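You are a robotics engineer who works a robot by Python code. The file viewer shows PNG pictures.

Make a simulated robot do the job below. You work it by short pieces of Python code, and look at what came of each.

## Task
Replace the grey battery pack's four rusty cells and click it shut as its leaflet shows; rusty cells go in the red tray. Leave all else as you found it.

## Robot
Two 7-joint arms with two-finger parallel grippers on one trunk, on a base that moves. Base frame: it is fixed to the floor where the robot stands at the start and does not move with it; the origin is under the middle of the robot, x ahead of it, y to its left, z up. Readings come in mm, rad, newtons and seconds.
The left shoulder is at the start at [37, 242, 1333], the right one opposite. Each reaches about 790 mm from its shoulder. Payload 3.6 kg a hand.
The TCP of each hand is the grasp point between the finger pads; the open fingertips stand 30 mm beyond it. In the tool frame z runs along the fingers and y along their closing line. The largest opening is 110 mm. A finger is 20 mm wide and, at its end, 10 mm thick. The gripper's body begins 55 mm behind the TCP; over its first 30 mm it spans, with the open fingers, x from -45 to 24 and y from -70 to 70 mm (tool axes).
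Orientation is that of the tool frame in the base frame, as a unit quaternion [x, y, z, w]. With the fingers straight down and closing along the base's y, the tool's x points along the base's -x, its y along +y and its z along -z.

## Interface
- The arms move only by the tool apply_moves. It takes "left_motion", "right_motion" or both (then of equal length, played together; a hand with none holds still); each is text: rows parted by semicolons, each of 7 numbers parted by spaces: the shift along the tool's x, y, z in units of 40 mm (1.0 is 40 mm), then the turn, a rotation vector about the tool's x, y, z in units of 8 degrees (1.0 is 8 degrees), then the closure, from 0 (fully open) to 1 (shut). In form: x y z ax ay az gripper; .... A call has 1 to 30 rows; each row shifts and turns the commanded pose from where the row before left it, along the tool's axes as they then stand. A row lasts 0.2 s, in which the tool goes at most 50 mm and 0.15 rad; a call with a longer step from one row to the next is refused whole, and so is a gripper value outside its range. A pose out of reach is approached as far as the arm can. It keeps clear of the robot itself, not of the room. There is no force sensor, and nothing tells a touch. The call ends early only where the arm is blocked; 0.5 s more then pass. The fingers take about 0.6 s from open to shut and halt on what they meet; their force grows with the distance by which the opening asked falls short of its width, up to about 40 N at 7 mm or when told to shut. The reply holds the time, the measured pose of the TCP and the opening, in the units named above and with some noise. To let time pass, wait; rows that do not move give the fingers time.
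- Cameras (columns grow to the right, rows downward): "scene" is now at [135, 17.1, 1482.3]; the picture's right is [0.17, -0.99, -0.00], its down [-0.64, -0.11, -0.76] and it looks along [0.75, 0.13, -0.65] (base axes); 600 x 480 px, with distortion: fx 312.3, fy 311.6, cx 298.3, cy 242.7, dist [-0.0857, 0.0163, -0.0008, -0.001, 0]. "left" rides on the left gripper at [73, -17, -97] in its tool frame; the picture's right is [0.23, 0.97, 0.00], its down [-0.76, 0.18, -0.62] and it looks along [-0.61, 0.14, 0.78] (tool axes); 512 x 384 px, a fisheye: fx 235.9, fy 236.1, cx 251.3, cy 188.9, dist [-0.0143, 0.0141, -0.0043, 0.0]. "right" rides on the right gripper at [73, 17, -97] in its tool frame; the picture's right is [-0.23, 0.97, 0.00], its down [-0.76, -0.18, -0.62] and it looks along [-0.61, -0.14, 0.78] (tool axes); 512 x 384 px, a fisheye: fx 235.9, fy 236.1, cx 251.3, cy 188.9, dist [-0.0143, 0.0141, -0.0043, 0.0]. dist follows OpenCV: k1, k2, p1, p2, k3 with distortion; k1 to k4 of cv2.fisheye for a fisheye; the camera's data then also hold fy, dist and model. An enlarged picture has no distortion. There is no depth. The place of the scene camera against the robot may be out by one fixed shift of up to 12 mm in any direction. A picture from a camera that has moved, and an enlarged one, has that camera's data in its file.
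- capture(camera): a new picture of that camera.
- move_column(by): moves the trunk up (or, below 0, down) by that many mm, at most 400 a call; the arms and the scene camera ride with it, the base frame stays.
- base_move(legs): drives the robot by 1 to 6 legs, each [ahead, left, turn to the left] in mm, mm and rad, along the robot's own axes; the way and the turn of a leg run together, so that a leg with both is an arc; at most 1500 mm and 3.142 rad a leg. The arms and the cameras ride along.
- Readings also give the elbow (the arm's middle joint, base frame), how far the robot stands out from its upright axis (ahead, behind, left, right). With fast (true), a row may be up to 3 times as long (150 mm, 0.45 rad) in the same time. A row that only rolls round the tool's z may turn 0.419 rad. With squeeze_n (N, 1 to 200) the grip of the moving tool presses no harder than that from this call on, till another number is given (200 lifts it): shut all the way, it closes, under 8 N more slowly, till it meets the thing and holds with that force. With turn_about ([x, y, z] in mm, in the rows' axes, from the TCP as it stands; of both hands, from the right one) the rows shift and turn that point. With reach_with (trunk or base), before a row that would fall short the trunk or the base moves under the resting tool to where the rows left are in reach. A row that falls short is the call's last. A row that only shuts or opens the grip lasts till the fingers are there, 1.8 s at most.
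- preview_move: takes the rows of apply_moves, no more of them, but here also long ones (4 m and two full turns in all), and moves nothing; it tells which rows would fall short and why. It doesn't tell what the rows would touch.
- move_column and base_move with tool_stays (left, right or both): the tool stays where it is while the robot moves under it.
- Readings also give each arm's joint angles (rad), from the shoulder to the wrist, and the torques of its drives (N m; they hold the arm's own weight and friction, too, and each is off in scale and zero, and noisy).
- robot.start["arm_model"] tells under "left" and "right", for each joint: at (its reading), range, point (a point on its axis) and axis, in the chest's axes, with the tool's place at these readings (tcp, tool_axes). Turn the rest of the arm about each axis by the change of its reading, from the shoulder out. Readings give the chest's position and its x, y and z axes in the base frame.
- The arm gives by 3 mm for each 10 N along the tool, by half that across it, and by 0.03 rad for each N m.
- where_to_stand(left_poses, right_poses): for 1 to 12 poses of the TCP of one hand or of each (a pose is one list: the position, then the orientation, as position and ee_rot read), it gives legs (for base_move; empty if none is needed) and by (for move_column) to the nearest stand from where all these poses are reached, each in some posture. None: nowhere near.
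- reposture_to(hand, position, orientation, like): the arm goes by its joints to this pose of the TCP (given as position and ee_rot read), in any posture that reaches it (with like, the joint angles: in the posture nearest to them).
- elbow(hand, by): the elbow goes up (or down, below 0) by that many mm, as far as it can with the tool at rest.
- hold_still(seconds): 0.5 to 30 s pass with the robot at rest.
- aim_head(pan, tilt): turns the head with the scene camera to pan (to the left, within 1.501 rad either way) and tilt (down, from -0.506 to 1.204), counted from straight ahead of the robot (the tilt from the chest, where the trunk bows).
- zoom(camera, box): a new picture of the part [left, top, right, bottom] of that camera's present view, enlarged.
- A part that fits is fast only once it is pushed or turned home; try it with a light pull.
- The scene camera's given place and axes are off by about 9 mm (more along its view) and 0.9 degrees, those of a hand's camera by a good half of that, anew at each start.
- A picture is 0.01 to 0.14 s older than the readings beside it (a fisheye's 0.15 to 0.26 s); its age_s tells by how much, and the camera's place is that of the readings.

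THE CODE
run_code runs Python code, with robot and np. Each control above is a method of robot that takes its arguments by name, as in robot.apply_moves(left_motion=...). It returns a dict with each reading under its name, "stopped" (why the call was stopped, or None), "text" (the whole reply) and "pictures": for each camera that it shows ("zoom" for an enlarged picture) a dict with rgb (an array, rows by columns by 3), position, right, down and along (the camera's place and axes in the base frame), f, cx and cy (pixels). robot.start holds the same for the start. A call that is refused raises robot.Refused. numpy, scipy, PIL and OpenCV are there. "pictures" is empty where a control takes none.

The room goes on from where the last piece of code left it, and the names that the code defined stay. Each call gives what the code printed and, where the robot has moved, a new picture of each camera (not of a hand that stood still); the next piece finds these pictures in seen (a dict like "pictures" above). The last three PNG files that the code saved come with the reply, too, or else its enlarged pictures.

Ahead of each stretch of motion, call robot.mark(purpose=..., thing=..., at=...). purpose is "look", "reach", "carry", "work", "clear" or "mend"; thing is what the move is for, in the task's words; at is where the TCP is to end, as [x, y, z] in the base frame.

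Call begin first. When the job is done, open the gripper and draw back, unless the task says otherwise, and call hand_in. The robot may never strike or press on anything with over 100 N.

Request:
begin()

```text
The code runs in /workdir/runs/start0.
time_s: 0.0
left_position: [501.1, 272.4, 1046.2]
left_ee_rot: [0.0, 1.0, 0.0, 0.0]
left_gripper_width: 110.0
left_joint angles: [0.976, 0.672, -0.885, 1.525, 1.845, -2.21, 1.412]
left_joint torques: [19.19, 4.23, 6.93, 2.99, 0.07, -0.06, 0.05]
left_elbow: [254.4, 417.5, 1190.5]
right_position: [373.2, -554.7, 1051.1]
right_ee_rot: [0.0, 1.0, 0.0, 0.0]
right_gripper_width: 110.1
right_joint angles: [1.005, 0.056, 1.189, 1.56, 0.035, -2.452, -0.431]
right_joint torques: [14.78, 4.21, -7.45, 2.33, 0.03, -0.2, -0.12]
right_elbow: [296.3, -284.8, 1163.3]
trunk travel left (down, up): [-447.0, 316.0]
robot x, y, heading: [-2.0, -4.5, -0.002]
stands out: [552.0, 270.0, 497.0, 624.0]
chest position: [18.0, -0.1, 1334.8]
chest axes: [[0.9988, 0.0, -0.0485], [0.0, 1.0, 0.0], [0.0485, 0.0, 0.9988]]
head pan, tilt: [0.168, 0.709]
at 0 s; pictures: scene, right, left
```

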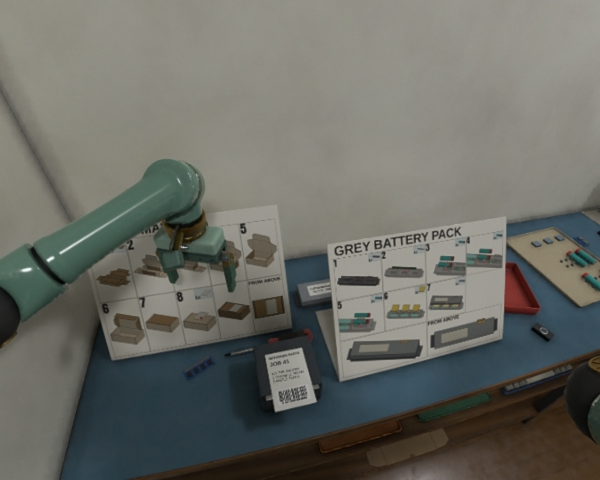

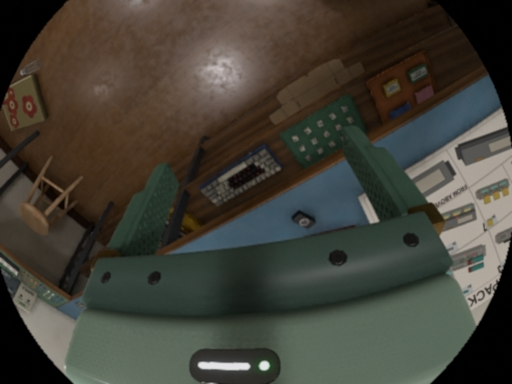

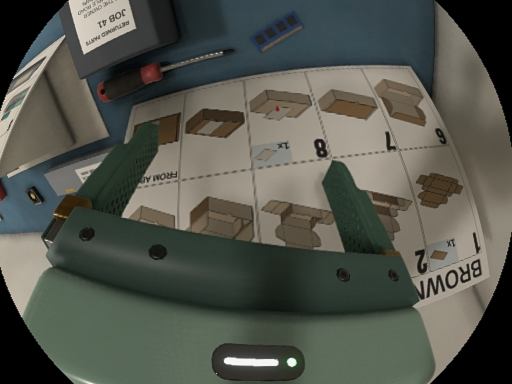

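```python
from PIL import Image
print(robot.start.keys())
def sv(p,name):
    Image.fromarray(np.asarray(p['rgb']).astype('uint8')).save(name)
r=robot.zoom(camera='scene',box=[320,210,520,385])
print(r['pictures']['zoom'].keys(), r['pictures']['zoom']['rgb'].shape)
sv(r['pictures']['zoom'],'z1.png')
r=robot.zoom(camera='scene',box=[480,200,600,330])
sv(r['pictures']['zoom'],'z2.png')
print(robot.start['arm_model'])
```

```text
dict_keys(['stopped', 'text', 'time_s', 'left_position', 'left_ee_rot', 'left_gripper_width', 'left_joint angles', 'left_joint torques', 'left_elbow', 'right_position', 'right_ee_rot', 'right_gripper_width', 'right_joint angles', 'right_joint torques', 'right_elbow', 'trunk travel left (down, up)', 'robot x, y, heading', 'stands out', 'chest position', 'chest axes', 'head pan, tilt', 'pictures', 'arm_model'])
dict_keys(['position', 'right', 'down', 'along', 'f', 'cx', 'cy', 'age_s', 'rgb']) (479, 600, 3)
{'left': {'at': [0.97599, 0.67248, -0.88418, 1.52489, 1.84394, -2.20959, 1.41127], 'range': [[-1.15192, 2.96706], [-0.40143, 2.56563], [-2.56563, 2.56563], [0.03491, 2.51327], [-2.86234, 2.86234], [-2.86234, 2.86234], [-3.00197, 3.00197]], 'point': [[19.4, 173.7, 0.2], [19.4, 241.8, 0.2], [80.0, 300.1, -40.8], [243.6, 418.5, -129.0], [333.6, 384.4, -120.4], [487.0, 271.6, -74.4], [489.6, 271.6, -129.3]], 'axis': [[0.0, -1.0, 0.0], [0.5599, 0.0, 0.8286], [-0.6481, -0.623, 0.438], [-0.1058, -0.4959, -0.8619], [-0.7831, 0.5758, -0.2351], [-0.878, -0.1382, 0.4583], [-0.0483, 0.0002, 0.9988]], 'slides': [False, False, False, False, False, False, False], 'tcp': [496.1, 271.6, -264.1], 'tool_axes': [[-0.9988, -0.0009, -0.0483], [-0.0008, 1.0, -0.0003], [0.0483, -0.0002, -0.9988]]}, 'right': {'at': [1.00601, 0.05533, 1.18822, 1.56032, 0.03491, -2.45271, -0.43092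], 'range': [[-1.15192, 2.96706], [-0.40143, 2.56563], [-2.56563, 2.56563], [0.03491, 2.51327], [-2.86234, 2.86234], [-2.86234, 2.86234], [-3.00197, 3.00197]], 'point': [[19.4, -173.6, 0.2], [19.4, -241.7, 0.2], [98.3, -246.8, -49.7], [287.1, -285.9, -156.4], [326.9, -372.7, -141.0], [359.2, -554.2, -75.0], [361.8, -554.2, -129.9]], 'axis': [[0.0, -1.0, 0.0], [-0.5349, 0.0, -0.8449], [0.8436, -0.0553, -0.5341], [-0.5137, -0.3727, -0.7728], [0.1651, -0.9268, 0.3372], [-0.3366, -0.7875, -0.5164], [0.0472, -0.0004, -0.9989]], 'slides': [False, False, False, False, False, False, False], 'tcp': [368.2, -554.3, -264.7], 'tool_axes': [[-0.9989, -0.0015, -0.0472], [-0.0015, 1.0, -0.0004], [0.0472, -0.0004, -0.9989]]}}
at 0 s; pictures: z1.png, z2.png
```

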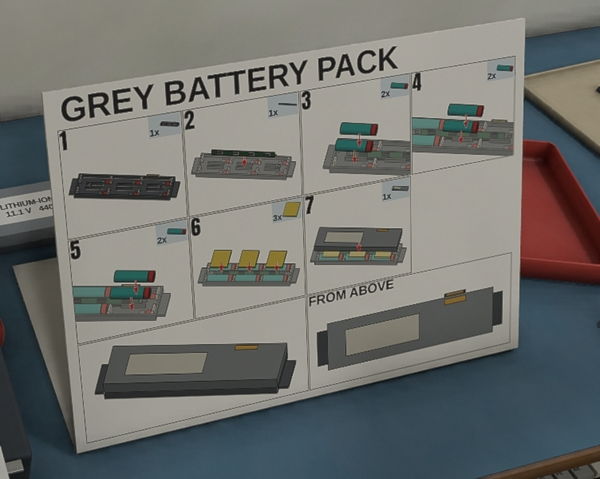

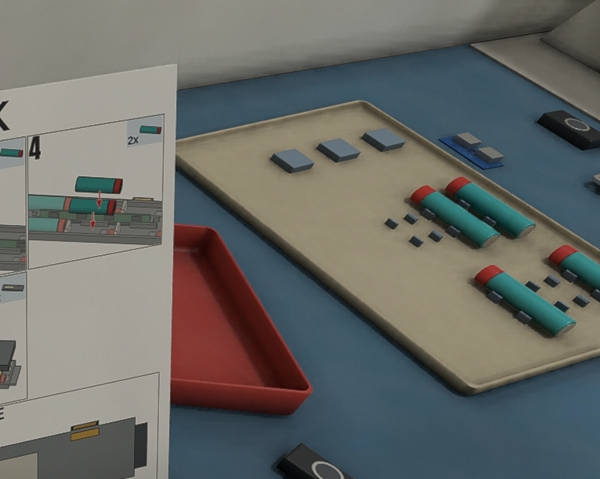

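```python
def z(cam,box,name):
    r=robot.zoom(camera=cam,box=[float(b) for b in box]); p=r['pictures']['zoom']; sv(p,name); return p
z('scene',[330,245,430,305],'z1.png')
z('scene',[420,230,510,290],'z2.png')
z('scene',[332,283,472,343],'z3.png');
```

```text
at 0 s; pictures: z1.png, z2.png, z3.png
```

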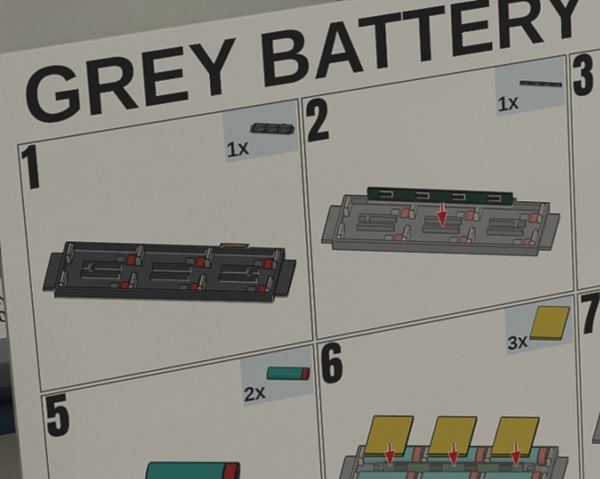

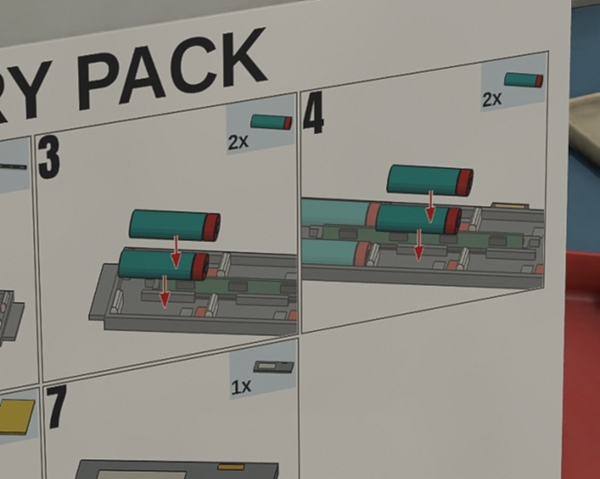

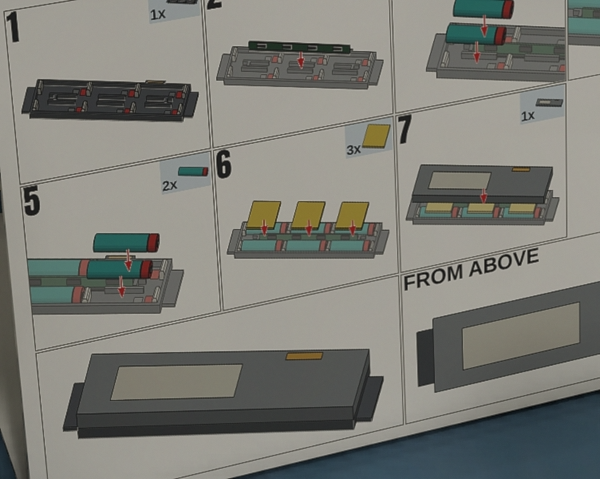

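```python
z('scene',[420,305,505,365],'z1.png')
robot.mark(purpose='look',thing='grey battery pack',at=robot.start['right_position'])
r=robot.aim_head(pan=-0.85,tilt=0.6)
print(r['text'])
```

```text
time_s: 1.7
left_position: [501.1, 272.4, 1046.3]
left_ee_rot: [0.0, 1.0, 0.0, 0.0]
left_gripper_width: 110.0
left_joint angles: [0.976, 0.672, -0.885, 1.525, 1.845, -2.21, 1.412]
left_joint torques: [19.1, 3.81, 7.36, 3.09, 0.03, -0.15, 0.01]
left_elbow: [254.4, 417.5, 1190.5]
right_position: [373.1, -554.7, 1051.1]
right_ee_rot: [0.0, 1.0, 0.0, 0.0]
right_gripper_width: 110.1
right_joint angles: [1.005, 0.056, 1.189, 1.56, 0.035, -2.452, -0.431]
right_joint torques: [15.1, 4.28, -7.44, 2.26, 0.0, -0.22, -0.09]
right_elbow: [296.3, -284.8, 1163.3]
trunk travel left (down, up): [-447.0, 316.0]
robot x, y, heading: [-2.0, -4.5, -0.002]
stands out: [552.0, 270.0, 497.0, 624.0]
chest position: [18.0, -0.2, 1334.8]
chest axes: [[0.9988, 0.0, -0.0485], [0.0, 1.0, 0.0], [0.0485, 0.0, 0.9988]]
head pan, tilt: [-0.852, 0.6]
at 2 s; pictures: scene, z1.png
```

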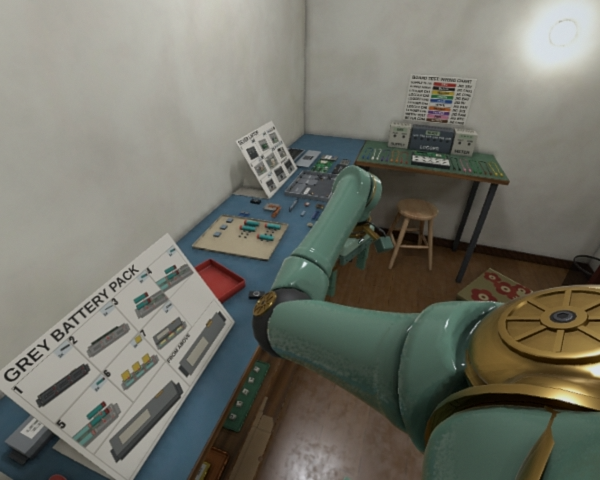

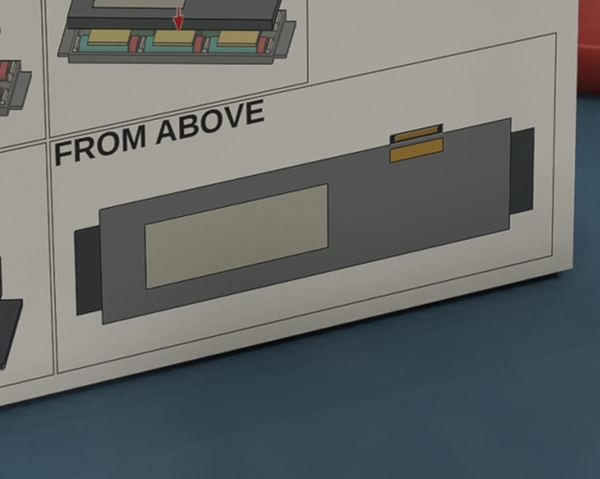

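```python
z('scene',[185,190,305,280],'z1.png')
z('scene',[230,115,370,230],'z2.png')
z('scene',[0,380,110,480],'z3.png');
```

```text
at 2 s; pictures: z1.png, z2.png, z3.png
```

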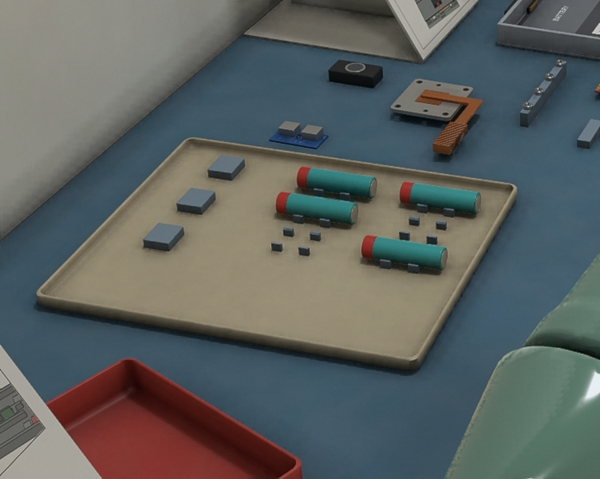

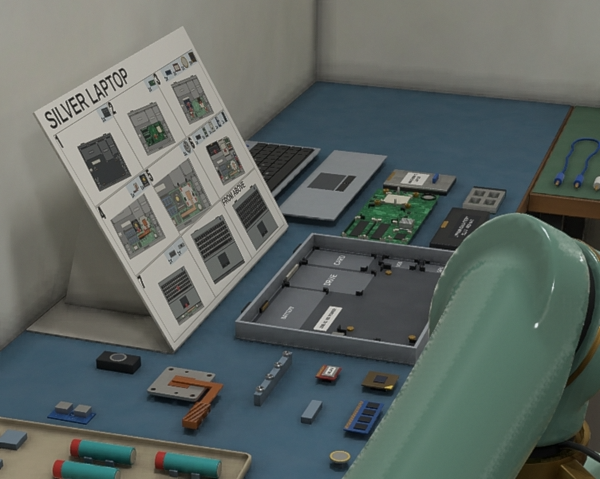

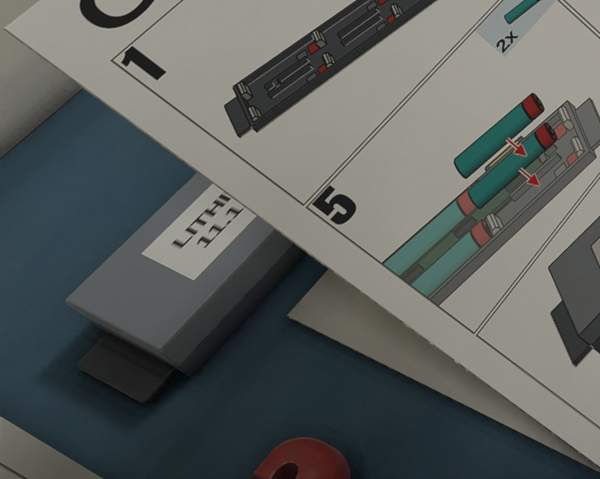

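```python
import cv2
from scipy.spatial.transform import Rotation as Rot
S0=robot.start['pictures']['scene']; L0=robot.start['pictures']['left']; R0=robot.start['pictures']['right']; S1=seen['scene']
for p in (S0,L0,R0,S1): print({k:v for k,v in p.items() if k!='rgb'})
def ray(p,u,v):
    fx=p['f']; fy=p.get('fy',fx)
    K=np.array([[fx,0,p['cx']],[0,fy,p['cy']],[0,0,1.]])
    pt=np.array([[[u,v]]],float)
    if 'dist' in p and p['dist'] is not None:
        D=np.array(p['dist'],float)
        if 'fish' in str(p.get('model')):
            x,y=cv2.fisheye.undistortPoints(pt,K,D)[0,0]
        else:
            x,y=cv2.undistortPointsIter(pt,K,D,None,None,(3,100,1e-9))[0,0]
    else:
        x=(u-p['cx'])/fx; y=(v-p['cy'])/fy
    d=x*np.array(p['right'])+y*np.array(p['down'])+np.array(p['along'])
    return np.array(p['position'],float),d/np.linalg.norm(d)
def onz(p,u,v,zz):
    o,d=ray(p,u,v); return o+d*(zz-o[2])/d[2]
def tri(*obs):
    A=np.zeros((3,3));b=np.zeros(3);rs=[]
    for p,u,v in obs:
        o,d=ray(p,u,v);M=np.eye(3)-np.outer(d,d);A+=M;b+=M@o;rs.append((o,M))
    X=np.linalg.solve(A,b)
    return X,[round(float(np.linalg.norm(M@(X-o))),1) for o,M in rs]
def proj(p,X):
    X=np.atleast_2d(np.array(X,float))
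    Rm=np.array([p['right'],p['down'],p['along']]); C=(X-np.array(p['position']))@Rm.T
    fx=p['f']; fy=p.get('fy',fx)
    K=np.array([[fx,0,p['cx']],[0,fy,p['cy']],[0,0,1.]])
    if 'dist' in p and p['dist'] is not None:
        D=np.array(p['dist'],float)
        if 'fish' in str(p.get('model')):
            return cv2.fisheye.projectPoints(C[None],np.zeros(3),np.zeros(3),K,D)[0].reshape(-1,2)
        return cv2.projectPoints(C,np.zeros(3),np.zeros(3),K,D)[0].reshape(-1,2)
    return np.c_[C[:,0]/C[:,2]*fx+p['cx'],C[:,1]/C[:,2]*fy+p['cy']]
np.set_printoptions(precision=1,suppress=True)
z('left',[0,90,160,240],'z1.png')
z('left',[50,0,310,130],'z2.png')
Image.fromarray(S0['rgb']).crop((170,260,390,430)).resize((880,680),Image.LANCZOS).save('z3.png')
```

```text
{'position': array([ 135. ,   17.1, 1482.3]), 'right': array([ 1.663e-01, -9.861e-01, -1.000e-04]), 'down': array([-0.6426, -0.1083, -0.7585]), 'along': array([ 0.748 ,  0.1262, -0.6516]), 'f': 312.3, 'cx': 298.3, 'cy': 242.7, 'fy': 311.6, 'dist': array([-0.0857,  0.0163, -0.0008, -0.001 ,  0.    ]), 'model': 'radial', 'age_s': 0.02}
{'position': array([ 429.9,  255.2, 1143. ]), 'right': array([-0.2276,  0.9738, -0.0013]), 'down': array([0.762 , 0.179 , 0.6223]), 'along': array([ 0.6061,  0.1407, -0.7828]), 'f': 235.9, 'cx': 251.3, 'cy': 188.9, 'fy': 236.1, 'dist': array([-0.0143,  0.0141, -0.0043,  0.    ]), 'model': 'fisheye', 'age_s': 0.246}
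{'position': array([ 299.6, -536.5, 1148.1]), 'right': array([ 0.2255,  0.9742, -0.    ]), 'down': array([ 0.7631, -0.1766,  0.6217]), 'along': array([ 0.6057, -0.1402, -0.7833]), 'f': 235.9, 'cx': 251.3, 'cy': 188.9, 'fy': 236.1, 'dist': array([-0.0143,  0.0141, -0.0043,  0.    ]), 'model': 'fisheye', 'age_s': 0.187}
{'position': array([ 104.8,  -81.9, 1493.9]), 'right': array([-7.519e-01, -6.592e-01,  3.000e-04]), 'down': array([-0.3728,  0.4248, -0.8249]), 'along': array([ 0.5437, -0.6204, -0.5652]), 'f': 312.3, 'cx': 298.3, 'cy': 242.7, 'fy': 311.6, 'dist': array([-0.0857,  0.0163, -0.0008, -0.001 ,  0.    ]), 'model': 'radial', 'age_s': 0.026}
at 2 s; pictures: z1.png, z2.png, z3.png
```

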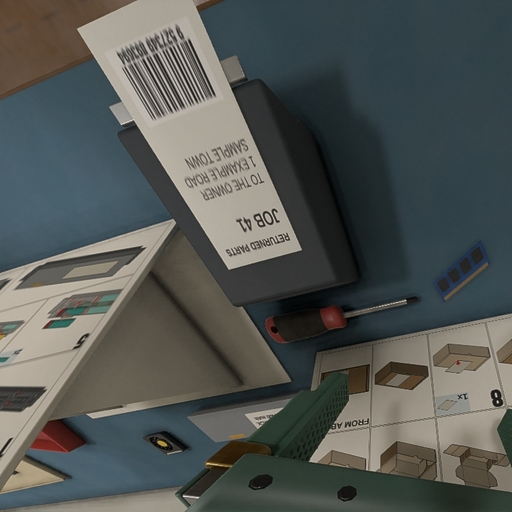

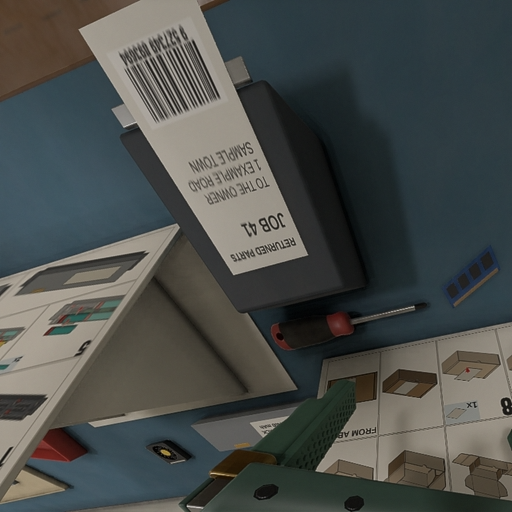

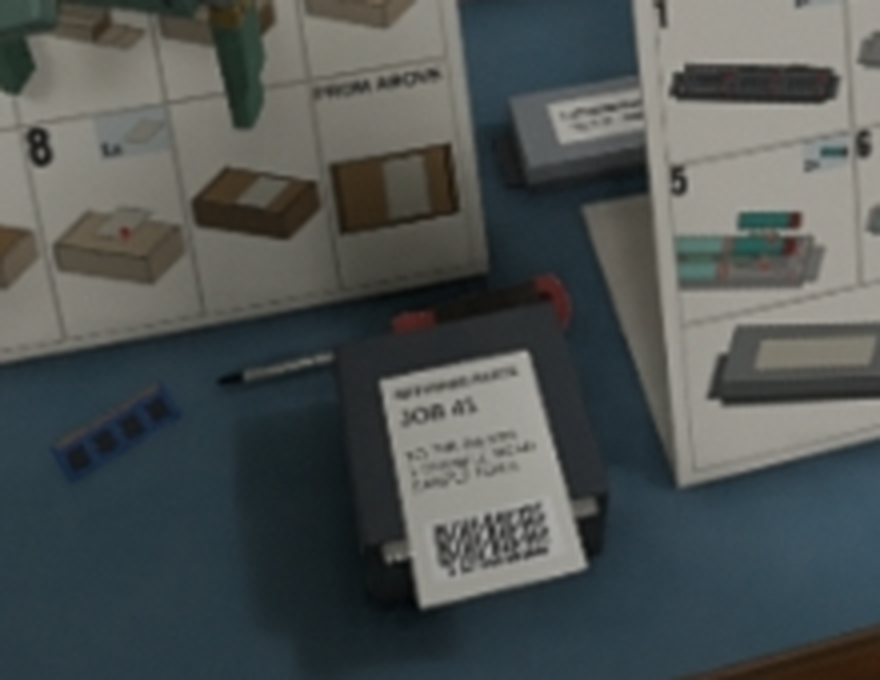

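```python
print('screwdriver tip',tri((S0,224.5,355),(L0,233,51)))
print('ram',tri((S0,199,368),(L0,277,33)))
print('black thing',tri((S0,542,331),(R0,303,219),(S1,255,294)))
print('leaflet bot left',tri((S0,340,381),(S1,120,488)))
print('leaflet top right',tri((S0,506.5,217),(S1,167,233)))
print('leaflet bot right',tri((S0,502,340),(S1,234,321),(R0,359,197)))
```

```text
screwdriver tip (array([459.7, 239.1, 843.8]), [0.0, 0.0])
ram (array([424.2, 286.6, 834.5]), [0.9, 0.9])
black thing (array([ 645.4, -512.1,  835.3]), [3.9, 6.3, 8.2])
leaflet bot left (array([403.2, -15.8, 935.9]), [4.5, 4.5])
leaflet top right (array([ 707.6, -324.9, 1119.6]), [2.7, 2.7])
leaflet bot right (array([ 606.7, -399.8,  838.8]), [5.5, 8.2, 2.9])
at 2 s; pictures: none, as the robot has not moved
```

```python
def ortho(p,zz,x0,x1,y0,y1,s=1.0,grid=100):
    # image: up = +x, left = +y
    W=int((y1-y0)*s);H=int((x1-x0)*s)
    yy,xx=np.meshgrid(y1-np.arange(W)/s,x1-np.arange(H)/s)
    P=np.c_[xx.ravel(),yy.ravel(),np.full(xx.size,zz)]
    uv=proj(p,P).reshape(H,W,2).astype('float32')
    dep=((P-np.array(p['position']))@np.array(p['along'])).reshape(H,W)
    dd=np.linalg.norm(P-np.array(p['position']),axis=1).reshape(H,W)
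    uv[dep/dd<(0.3 if 'fish' in str(p.get('model')) else 0.55)]=-1
    im=cv2.remap(np.asarray(p['rgb']).astype('uint8'),uv[...,0],uv[...,1],cv2.INTER_CUBIC)
    if grid:
        ov=im.copy()
        for x in range(int(np.ceil(x0/grid))*grid,int(x1),grid):
            r_=int((x1-x)*s);cv2.line(ov,(0,r_),(W,r_),(255,255,0),1);cv2.putText(im,str(x),(2,r_-2),0,0.4,(255,255,0),1);cv2.putText(ov,str(x),(2,r_-2),0,0.4,(255,255,0),1)
        for y in range(int(np.ceil(y0/grid))*grid,int(y1),grid):
            c=int((y1-y)*s);cv2.line(ov,(c,0),(c,H),(255,255,0),1);cv2.putText(im,str(y),(c+2,12),0,0.4,(255,255,0),1);cv2.putText(ov,str(y),(c+2,12),0,0.4,(255,255,0),1)
        im=cv2.addWeighted(im,0.7,ov,0.3,0)
    return im
def svi(im,name): Image.fromarray(im).save(name)
svi(ortho(S0,832,100,1300,-1100,700,0.6),'z1.png')
svi(ortho(S1,832,100,1500,-1600,200,0.6),'z2.png')
svi(ortho(L0,832,100,1300,-1100,700,0.6),'z3.png')
```

```text
at 2 s; pictures: z1.png, z2.png, z3.png
```

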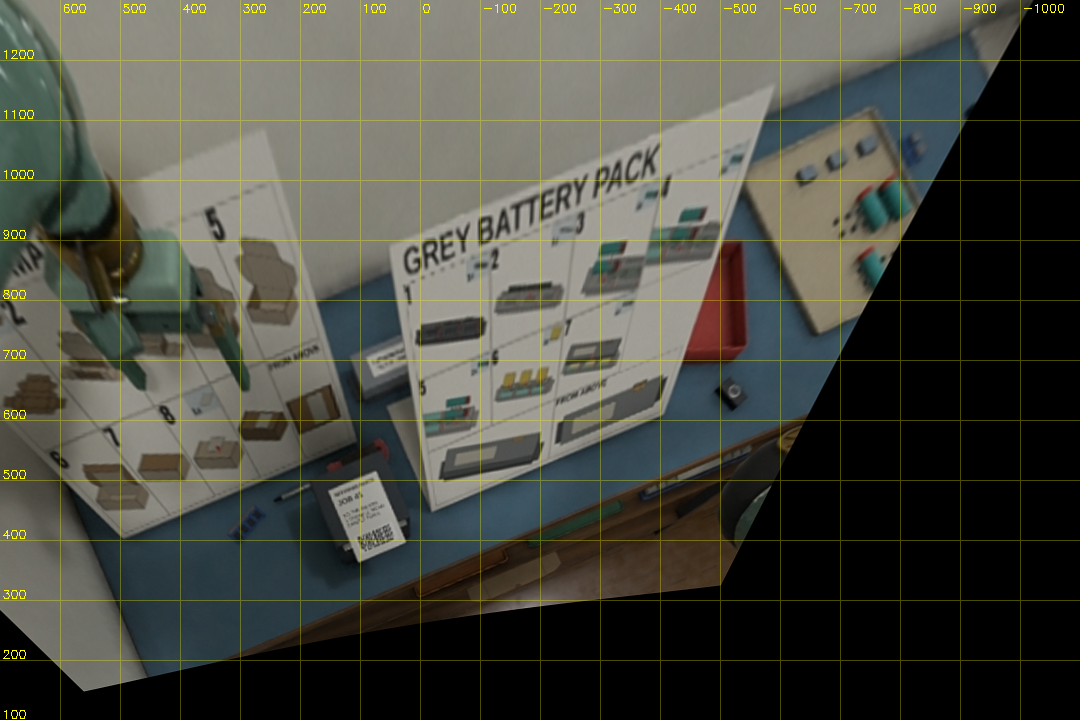

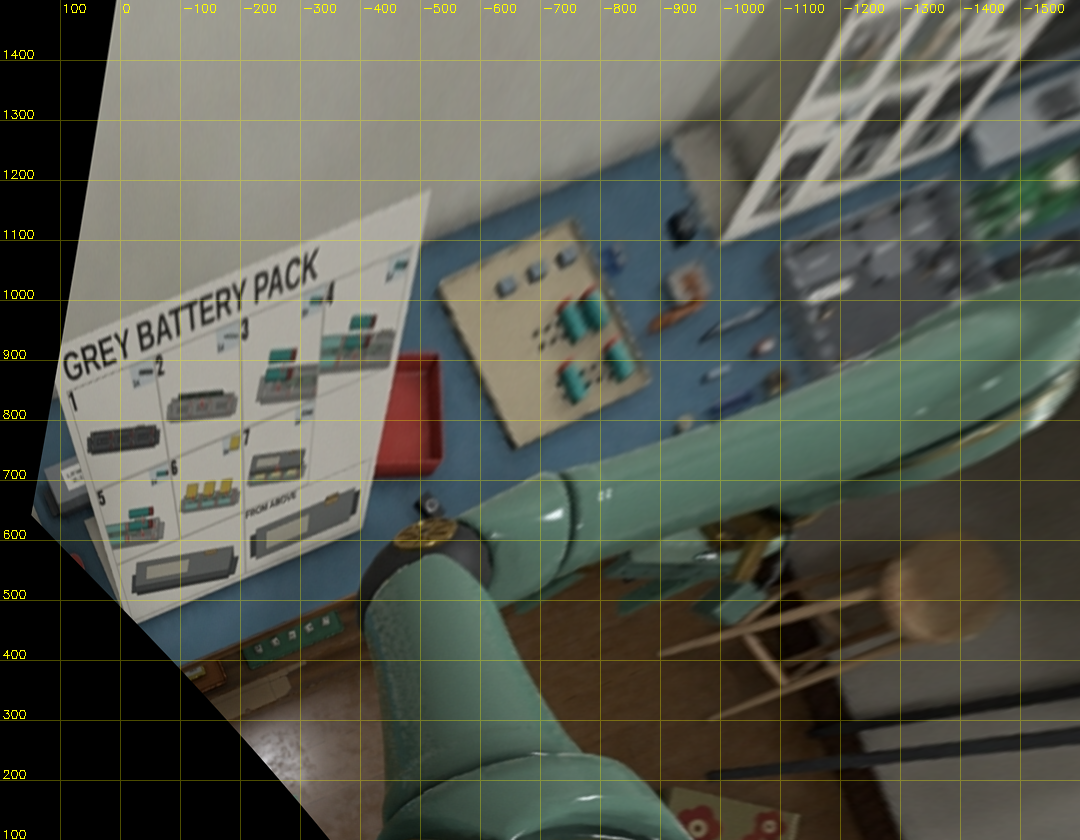

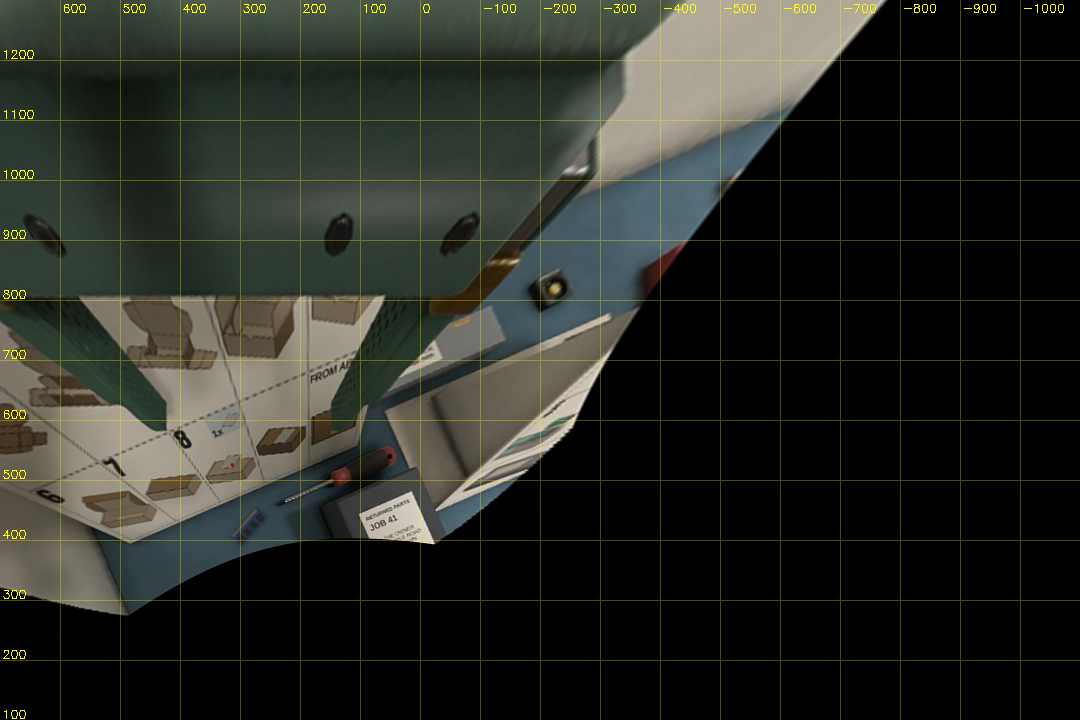

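```python
ZT=832
for nm,uv in dict(edgeL=(132,479),edgeM=(340,430),edgeR=(580,359),wallL=(287,262),wallR=(580,211),lbl=(340,381),lbr=(502,340),baseRL=(315.5,312),brownBR=(292,328),brownBL=(111,360)).items():
    print(nm,onz(S0,*uv,ZT))
a=onz(S0,340,381,ZT);b=onz(S0,502,340,ZT)
es=(b-a)/np.linalg.norm(b-a); ed=np.array([-es[1],es[0],0]); print(es*100,ed*100,np.degrees(np.arctan2(ed[1],ed[0])),np.linalg.norm(b-a))
def onplane(p,u,v,P,n):
    o,d=ray(p,u,v); return o+d*((P-o)@n)/(d@n)
def T(X): X=np.array(X); return np.array([X@ed,X@es,X[2]])
print('TR',T(onplane(S0,506.5,217,b,es)),T(onplane(S1,167,233,b,es)),'BR',T(b),'BL',T(a))
print('TL',T(onplane(S0,327,244,a,es)))
for nm,uv in dict(edgeL=(132,479),edgeM=(340,430),edgeR=(580,359),wallL=(287,262),wallR=(580,211),baseRL=(315.5,312),brownBR=(292,328),brownBL=(111,360),packNL=(302,307)).items():
    print(nm,T(onz(S0,*uv,ZT)))
print('pack top', T(onz(S0,297.5,284.5,ZT+25)),T(onz(S0,301.5,302,ZT+25)))
for P in ([700,0,860],[670,80,860],[750,-130,860]):
    print(P,robot.where_to_stand(left_poses=[P+[0,1,0,0]])['text'])
    print(P,robot.where_to_stand(right_poses=[P+[0,1,0,0]])['text'])
```

```text
edgeL [201.1 324.8 832. ]
edgeM [349.9 -27.9 832. ]
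edgeR [ 575.5 -582.   832. ]
wallL [788.6 161.6 832. ]
wallR [1252.8 -917.   832. ]
lbl [448.5 -20.4 832. ]
lbr [ 605.4 -404.7  832. ]
baseRL [620.9  54.6 832. ]
brownBR [563.7 105.  832. ]
brownBL [403.1 496.4 832. ]
[ 37.8 -92.6   0. ] [92.6 37.8  0. ] 22.200388696866842 415.1346292046969
TR [ 558.3  603.5 1092.5] [ 569.1  603.5 1093.6] BR [407.6 603.5 832. ] BL [407.6 188.3 832. ]
TL [ 562.4  188.3 1089. ]
edgeL [ 308.9 -224.7  832. ]
edgeM [313.4 158.1 832. ]
edgeR [313.  756.4 832. ]
wallL [791.2 148.4 832. ]
wallR [ 813.4 1322.4  832. ]
baseRL [595.5 184.  832. ]
brownBR [561.6 115.8 832. ]
brownBL [ 560.7 -307.3  832. ]
packNL [618.6 154.1 832. ]
pack top [675.3 154.8 857. ] [615.5 151.9 857. ]
[700, 0, 860] legs: [[75.0, 0.0, 0.0], [0.0, 0.0, -0.262]]
by: -300.0
[700, 0, 860] legs: [[75.0, 0.0, 0.0], [0.0, 0.0, 0.262]]
by: -300.0
[670, 80, 860] legs: [[75.0, -75.0, 0.0]]
by: -300.0
[670, 80, 860] legs: [[75.0, 0.0, 0.0], [0.0, 0.0, 0.524]]
by: -200.0
[750, -130, 860] legs: [[75.0, -75.0, 0.0], [0.0, 0.0, -0.524]]
by: -300.0
[750, -130, 860] legs: [[75.0, 0.0, 0.0], [0.0, 0.0, 0.524]]
by: -200.0
at 2 s; pictures: scene
```

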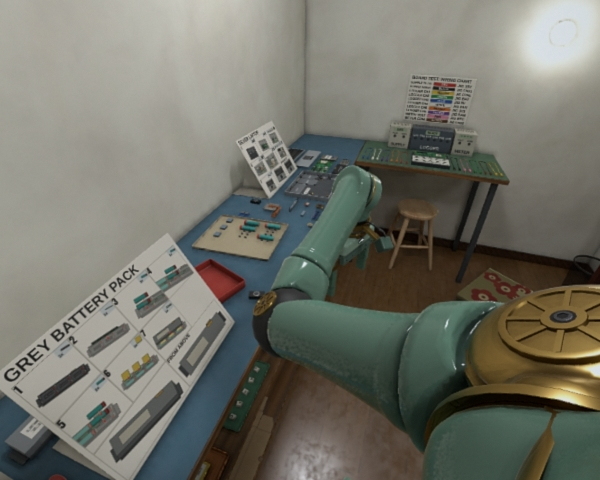

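```python
robot.mark(purpose='look',thing='grey battery pack',at=robot.start['left_position'])
r=robot.aim_head(pan=0.0,tilt=1.2)
S2=robot.capture(camera='scene')['pictures']['scene']
print(proj(S2,[[660,90,845],[700,0,845]]))
u,v=proj(S2,[[655,70,845]])[0]
ZP0=z('scene',[u-45,v-36,u+45,v+36],'z1.png')
u,v=proj(L0,[[740,-90,850]])[0]
ZL0=z('left',[u-35,v-30,u+45,v+30],'z2.png')
```

```text
[[261.4 117.5]
 [298.  105.2]]
at 3 s; pictures: scene, z1.png, z2.png
```

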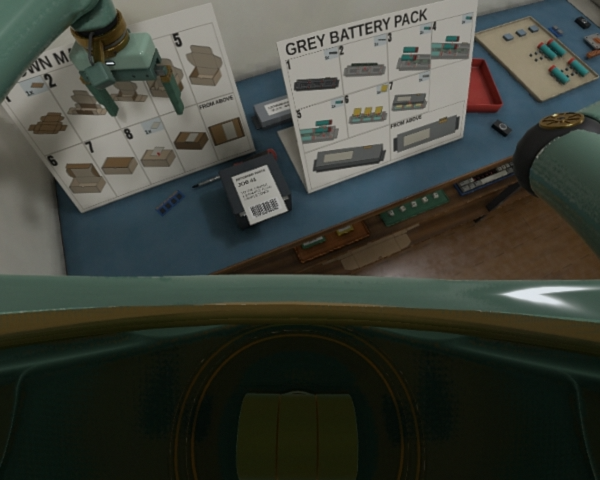

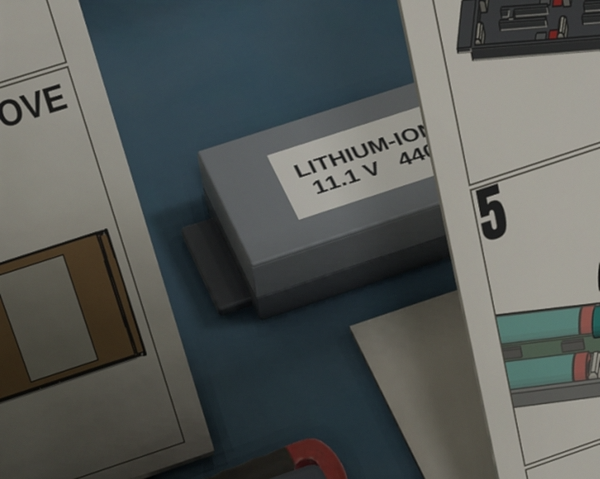

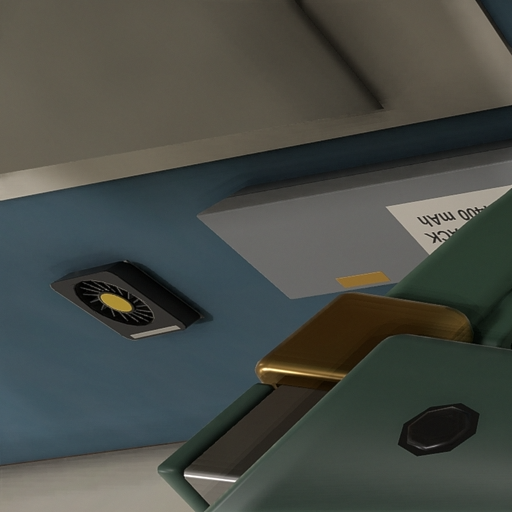

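```python
B=onz(ZP0,261,316,ZT); print('base NL bottom',T(B))
for zz in (857,862,867):
    print(zz,'NL',T(onz(ZP0,253,264,zz)),'FL',T(onz(ZP0,198,152,zz)),'Nmid',T(onz(ZP0,439,205,zz)),'NR',T(onz(ZL0,196,216,zz)),'FR',T(onz(ZL0,292,298,zz)),'Nmid2',T(onz(ZL0,510,159,zz)))
print('tab',T(onz(ZP0,182,227,ZT+4)),T(onz(ZP0,221,308,ZT+4)),T(onz(ZP0,250,299,ZT+4)))
print('plate',T(onz(ZP0,350,325,ZT+2)))
print('fan',T(onz(ZL0,115,300,ZT+10)))
print('wall',T(onz(ZL0,0,463,ZT)),T(onz(ZL0,180,443,ZT)))
print('plate L0',T(onz(ZL0,510,105,ZT)),T(onz(ZL0,2,200,ZT)),'strut',T(onz(ZL0,382,108,ZT+2)))
ZA=z('scene',[50,0,210,128],'z1.png')
ZB=z('scene',[460,0,600,140],'z2.png')
```

```text
base NL bottom [617.5 158.9 832. ]
857 NL [619.8 159.4 857. ] FL [678.9 158.3 857. ] Nmid [619.7 234.1 857. ] NR [616.5 370.5 857. ] FR [673.5 367.2 857. ] Nmid2 [611.7 189.7 857. ]
862 NL [615.2 158.3 862. ] FL [673.8 157.3 862. ] Nmid [615.2 232.4 862. ] NR [614.4 362.7 862. ] FR [670.4 359.5 862. ] Nmid2 [609.6 185.1 862. ]
867 NL [610.7 157.3 867. ] FL [668.8 156.2 867. ] Nmid [610.6 230.7 867. ] NR [612.3 354.9 867. ] FR [667.2 351.8 867. ] Nmid2 [607.6 180.5 867. ]
tab [666.5 144.4 836. ] [623.4 145.2 836. ] [623.3 157.  836. ]
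plate [598.8 188.5 834. ]
fan [667.7 496.8 842. ]
wall [802.8 769.2 832. ] [803.  607.5 832. ]
plate L0 [594.2 194.  832. ] [601.3 505.6 832. ] strut [585.  256.2 834. ]
at 3 s; pictures: z1.png, z2.png
```

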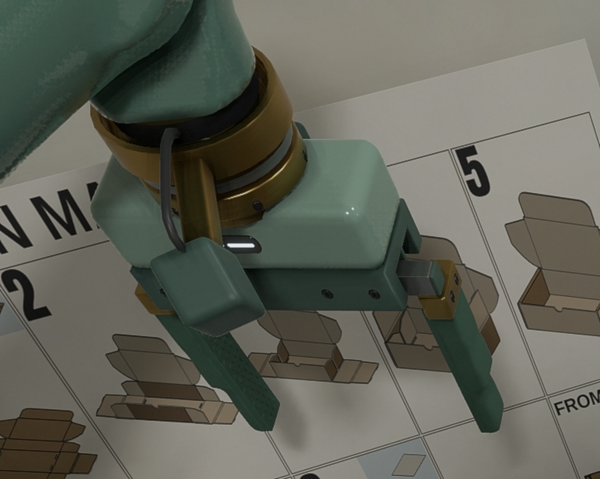

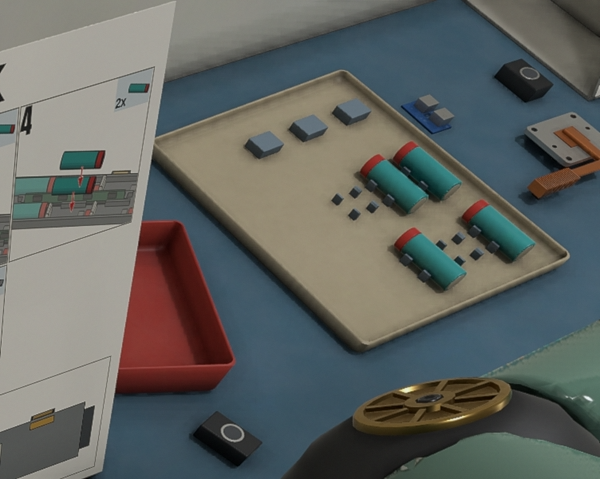

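```python
print(proj(R0,[[270,-270,0],[270,-270,250],[200,-200,250],[270,0,250],[0,-270,250],[300,-250,100]]))
R1=robot.capture(camera='right')['pictures']['right']
im=ortho(R1,0,-200,1200,-1400,400,0.5)
svi(np.clip(im*1.8,0,255).astype('uint8'),'z1.png')
p=z('right',[330,0,500,130],'z2.png')
svi(np.clip(p['rgb']*2.0,0,255).astype('uint8'),'z2.png')
print('shelf: tray corner',T(tri((S2,305,262),(R1,427,50))[0]),tri((S2,305,262),(R1,427,50))[1])
```

```text
[[307.1  16. ]
 [322.1  12.9]
 [336.9  -5.7]
 [386.4  11.8]
 [306.9 -52.9]
 [318.   21. ]]
shelf: tray corner [352.4 166.6 521.9] [0.6, 0.6]
at 3 s; pictures: z1.png, z2.png
```

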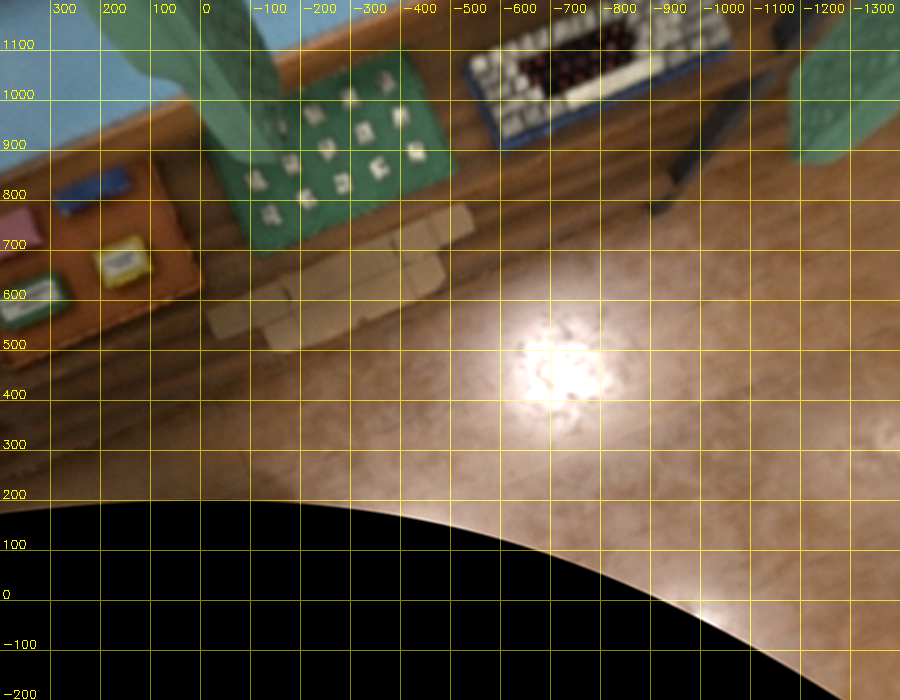

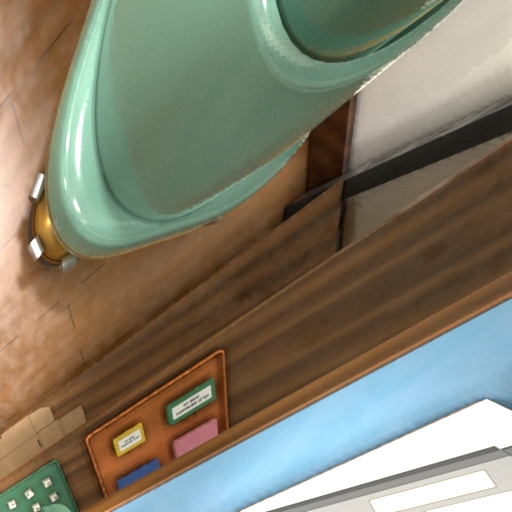

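```python
print({k:v for k,v in p.items() if k!='rgb'})
for uv,zz in (((45,235),60),((100,257),150),((300,145),150),((50,130),150),((210,218),100),((100,0),150)):
    print(uv,onz(p,*uv,zz),onz(p,*uv,zz+100))
print('leg foot',T(onz(p,287,215,0)))
pb=z('right',[250,0,420,130],'z2.png')
svi(np.clip(pb['rgb']*2.0,0,255).astype('uint8'),'z2.png')
im=ortho(pb,150,-400,700,-700,500,0.7)
svi(np.clip(im*1.8,0,255).astype('uint8'),'z1.png')
```

```text
{'position': array([ 299.6, -536.5, 1148.1]), 'right': array([ 0.2,  1. , -0. ]), 'down': array([ 0.8, -0.2,  0.6]), 'along': array([ 0.6, -0.1, -0.8]), 'f': 272.4, 'cx': -72.5, 'cy': 584.1, 'age_s': 0.188}
(45, 235) [ 110.2 -187.7   60. ] [ 127.6 -219.8  160. ]
(100, 257) [190.1 -87.  150. ] [ 201.  -132.1  250. ]
(300, 145) [123.  289.1 150. ] [140.7 206.4 250. ]
(50, 130) [ -10.3 -211.5  150. ] [  20.7 -244.1  250. ]
(210, 218) [179.2 180.6 100. ] [190.7 112.2 200. ]
(100, 0) [-119.1 -133.   150. ] [ -77.2 -173.4  250. ]
leg foot [ 358.8 -330.5    0. ]
at 3 s; pictures: z2.png, z1.png
```

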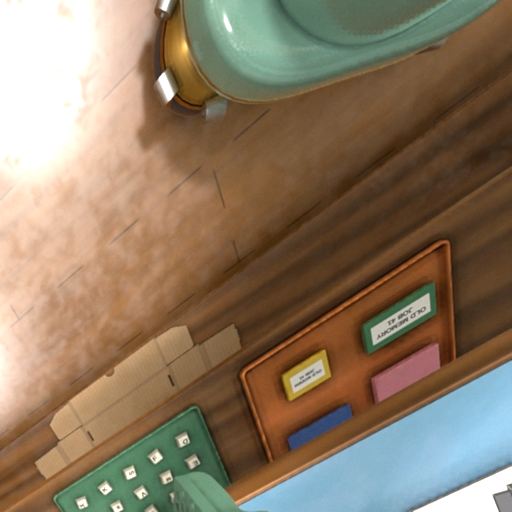

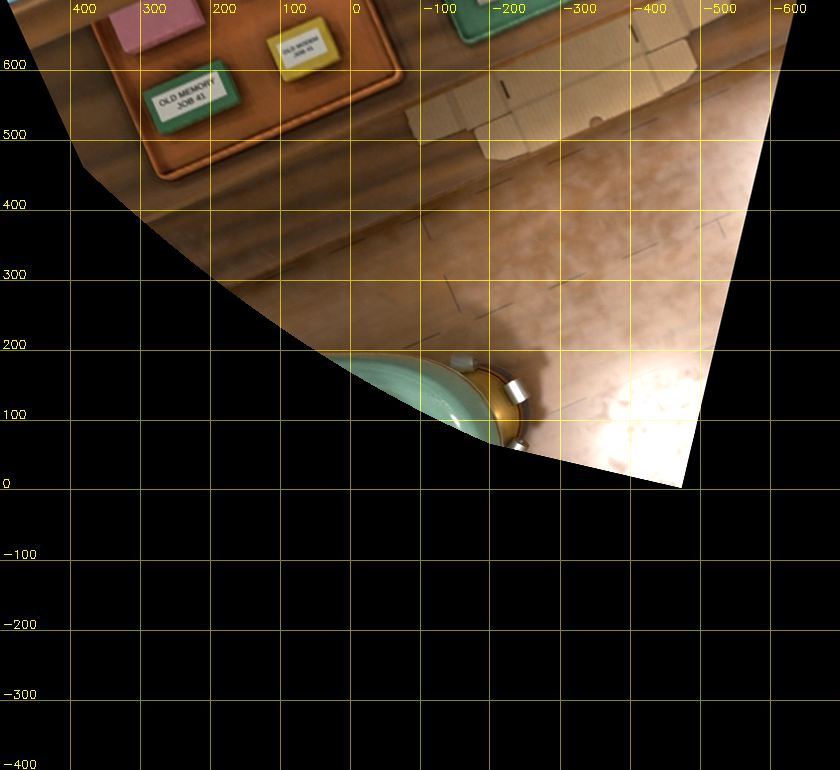

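```python
from scipy.optimize import least_squares
TH=np.arctan2(ed[1],ed[0])
def W(d,s,zz): return ed*d+es*s+np.array([0,0,zz])
def Rd(yaw_deg,pitch=0,roll=0):
    # yaw relative to bench normal (deg, + = left); pitch: fingers lean forward (+); roll about the hand's forward axis
    a=TH+np.radians(yaw_deg); c,s_=np.cos(a),np.sin(a)
    R=np.array([[-c,-s_,0],[-s_,c,0],[0,0,-1.]]).T
    return R@Rot.from_euler('y',-pitch,degrees=True).as_matrix()@Rot.from_euler('x',roll,degrees=True).as_matrix()
AM=robot.start['arm_model']
def fk(h,q):
    m=AM[h]; R=np.eye(3); t=np.zeros(3); pts=[]
    for i in range(7):
        p_=np.array(m['point'][i]); a=np.array(m['axis'][i]); a=a/np.linalg.norm(a)
        pts.append(R@p_+t)
        Ri=Rot.from_rotvec(a*(q[i]-m['at'][i])).as_matrix()
        t=t+R@(p_-Ri@p_); R=R@Ri
    return np.array(pts),R@np.array(m['tcp'])+t,R@np.array(m['tool_axes']).T
C0=np.array(robot.start['chest axes']).T; CP0=np.array(robot.start['chest position'])-np.array([-2,-4.5,0])
def chest(dc,sc,head,dz=0):
    Rz=Rot.from_euler('z',TH+np.radians(head)).as_matrix()
    return W(dc,sc,dz)+Rz@CP0, Rz@C0
def ik(h,ch,P,R,q0,elb=None,w=0.02):
    cp,cR=ch; lo,hi=np.array(AM[h]['range']).T
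    def f(q):
        pts,t,Rt=fk(h,q)
        e=[cp+cR@t-P,200*Rot.from_matrix((cR@Rt)@R.T).as_rotvec(),0.3*(q-q0)]
        if elb is not None: e.append(w*(cp+cR@pts[3]-elb))
        return np.concatenate(e)
    r=least_squares(f,np.clip(q0,lo+1e-3,hi-1e-3),bounds=(lo,hi))
    pts,t,Rt=fk(h,r.x)
    return r.x,np.linalg.norm(r.fun[:6]),cp+pts@cR.T
def leaf_clear(X):
    d,s_,zz=T(X); u=np.array([155,0,258.]);L=np.linalg.norm(u);u/=L
    v=np.array([d-407,0,zz-832]); t=np.clip(v@u,0,L)
    ds=max(188-s_,0,s_-604)
    return np.hypot(np.linalg.norm(v-t*u),ds)
def arm_clear(pts):
    return min(leaf_clear(pts[4]+(pts[5]-pts[4])*t) for t in np.linspace(0,1,20))
qL=np.array(robot.start['left_joint angles'])
print(Rd(0,30)[:,2]@ed)
np.set_printoptions(precision=2,suppress=True)
for dc,sc,head in ((15,200,-70),(15,300,-60),(15,350,-50),(20,300,-75),(15,400,-60)):
    ch=chest(dc,sc,head)
    for P in (W(600,200,1180),W(675,265,1150),W(647,265,867)):
        for elb in (None,W(600,250,1600)):
            q,e,pts=ik('left',ch,P,Rd(-90),qL,elb,0.01)
            print((dc,sc,head),T(P),'err %.1f'%e,'clear %.0f'%arm_clear(pts),'elb',T(pts[3]).round(),q)
```

```text
0.5
(15, 200, -70) [ 600.  200. 1180.] err 0.0 clear 238 elb [ 492.  -34. 1238.] [-0.79  1.03  1.29  2.12  2.74 -2.86  0.98]
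(15, 200, -70) [ 600.  200. 1180.] err 0.1 clear 263 elb [ 490.  -54. 1286.] [-1.15  1.07  1.48  2.12  2.44 -2.38  0.59]
(15, 200, -70) [ 675.  265. 1150.] err 0.0 clear 178 elb [ 530.   48. 1214.] [-0.19  1.12  0.72  1.75  2.47 -2.86  0.81]
(15, 200, -70) [ 675.  265. 1150.] err 0.0 clear 248 elb [ 539.   11. 1311.] [-1.15  1.34  1.3   1.75  2.2  -2.07  0.31]
(15, 200, -70) [647. 265. 867.] err 0.0 clear 71 elb [ 557.   82. 1262.] [ 0.33  1.4  -1.06  1.44  1.71 -0.92 -0.07]
(15, 200, -70) [647. 265. 867.] err 0.0 clear 77 elb [ 571.  134. 1304.] [ 1.55  1.33 -2.57  1.44  1.92 -0.61 -0.18]
(15, 300, -60) [ 600.  200. 1180.] err 0.0 clear 235 elb [ 449.   -9. 1238.] [-0.77  1.05  1.27  2.08  2.72 -2.86  0.78]
(15, 300, -60) [ 600.  200. 1180.] err 0.1 clear 262 elb [ 444.  -29. 1288.] [-1.15  1.09  1.48  2.08  2.42 -2.37  0.39]
(15, 300, -60) [ 675.  265. 1150.] err 0.0 clear 170 elb [ 501.   71. 1214.] [-0.11  1.13  0.63  1.75  2.47 -2.86  0.67]
(15, 300, -60) [ 675.  265. 1150.] err 0.0 clear 245 elb [ 505.   32. 1315.] [-1.15  1.38  1.29  1.75  2.2  -2.04  0.15]
(15, 300, -60) [647. 265. 867.] err 0.0 clear 62 elb [ 528.   93. 1257.] [ 0.32  1.38 -1.02  1.45  1.68 -0.96 -0.21]
(15, 300, -60) [647. 265. 867.] err 0.0 clear 74 elb [ 553.  146. 1303.] [ 1.56  1.3  -2.57  1.45  1.91 -0.61 -0.32]
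(15, 350, -50) [ 600.  200. 1180.] err 0.0 clear 234 elb [ 433.    4. 1239.] [-0.48  1.17  0.96  2.    2.69 -2.86  0.7 ]
(15, 350, -50) [ 600.  200. 1180.] err 0.1 clear 267 elb [ 425.  -21. 1306.] [-1.15  1.26  1.42  2.    2.37 -2.26  0.25]
(15, 350, -50) [ 675.  265. 1150.] err 0.0 clear 252 elb [ 487.   45. 1334.] [ 0.96  1.57 -0.89  1.66  2.2  -1.94  0.03]
(15, 350, -50) [ 675.  265. 1150.] err 0.0 clear 252 elb [ 487.   45. 1334.] [ 1.16  1.57 -1.09  1.66  2.2  -1.94  0.03]
(15, 350, -50) [647. 265. 867.] err 0.0 clear 37 elb [ 482.   84. 1211.] [ 0.33  1.19 -0.79  1.36  1.61 -1.22 -0.29]
(15, 350, -50) [647. 265. 867.] err 0.0 clear 69 elb [ 533.  155. 1299.] [ 1.55  1.13 -2.57  1.36  2.03 -0.63 -0.47]
(20, 300, -75) [ 600.  200. 1180.] err 0.0 clear 262 elb [ 408.   -3. 1294.] [ 1.81  2.51 -1.46  2.13  2.42 -2.33  0.21]
(20, 300, -75) [ 600.  200. 1180.] err 0.3 clear 282 elb [ 396.    1. 1420.] [ 1.28  2.57 -1.44  2.13  2.28 -1.65 -0.2 ]
(20, 300, -75) [ 675.  265. 1150.] err 0.0 clear 250 elb [ 484.   48. 1329.] [ 1.65  2.21 -1.56  1.85  2.21 -1.96  0.02]
(20, 300, -75) [ 675.  265. 1150.] err 0.0 clear 274 elb [ 485.  206. 1550.] [ 0.14  2.42 -1.26  1.85  2.86 -0.78 -1.  ]
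(20, 300, -75) [647. 265. 867.] err 0.0 clear 78 elb [ 570.  192. 1326.] [ 0.52  1.64 -1.72  1.55  1.92 -0.39 -0.44]
(20, 300, -75) [647. 265. 867.] err 0.0 clear 80 elb [ 578.  230. 1336.] [-0.77  1.72 -0.59  1.55  2.27 -0.23 -0.74]
(15, 400, -60) [ 600.  200. 1180.] err 0.0 clear 267 elb [ 376.   26. 1312.] [ 1.75  2.29 -1.49  2.01  2.36 -2.22 -0.02]
(15, 400, -60) [ 600.  200. 1180.] err 0.1 clear 282 elb [ 400.  187. 1579.] [ 0.21  2.57 -1.29  2.01  2.84 -0.79 -1.23]
(15, 400, -60) [ 675.  265. 1150.] err 0.0 clear 258 elb [ 455.   77. 1353.] [ 1.46  1.99 -1.47  1.75  2.21 -1.84 -0.18]
(15, 400, -60) [ 675.  265. 1150.] err 0.0 clear 274 elb [ 468.  219. 1537.] [-0.02  2.36 -1.    1.75  2.86 -0.85 -1.06]
(15, 400, -60) [647. 265. 867.] err 0.0 clear 67 elb [ 526.  170. 1302.] [ 0.39  1.55 -1.38  1.45  1.89 -0.62 -0.56]
(15, 400, -60) [647. 265. 867.] err 0.0 clear 69 elb [ 530.  178. 1307.] [ 1.53  1.53 -2.57  1.45  1.94 -0.58 -0.59]
at 3 s; pictures: none, as the robot has not moved
```

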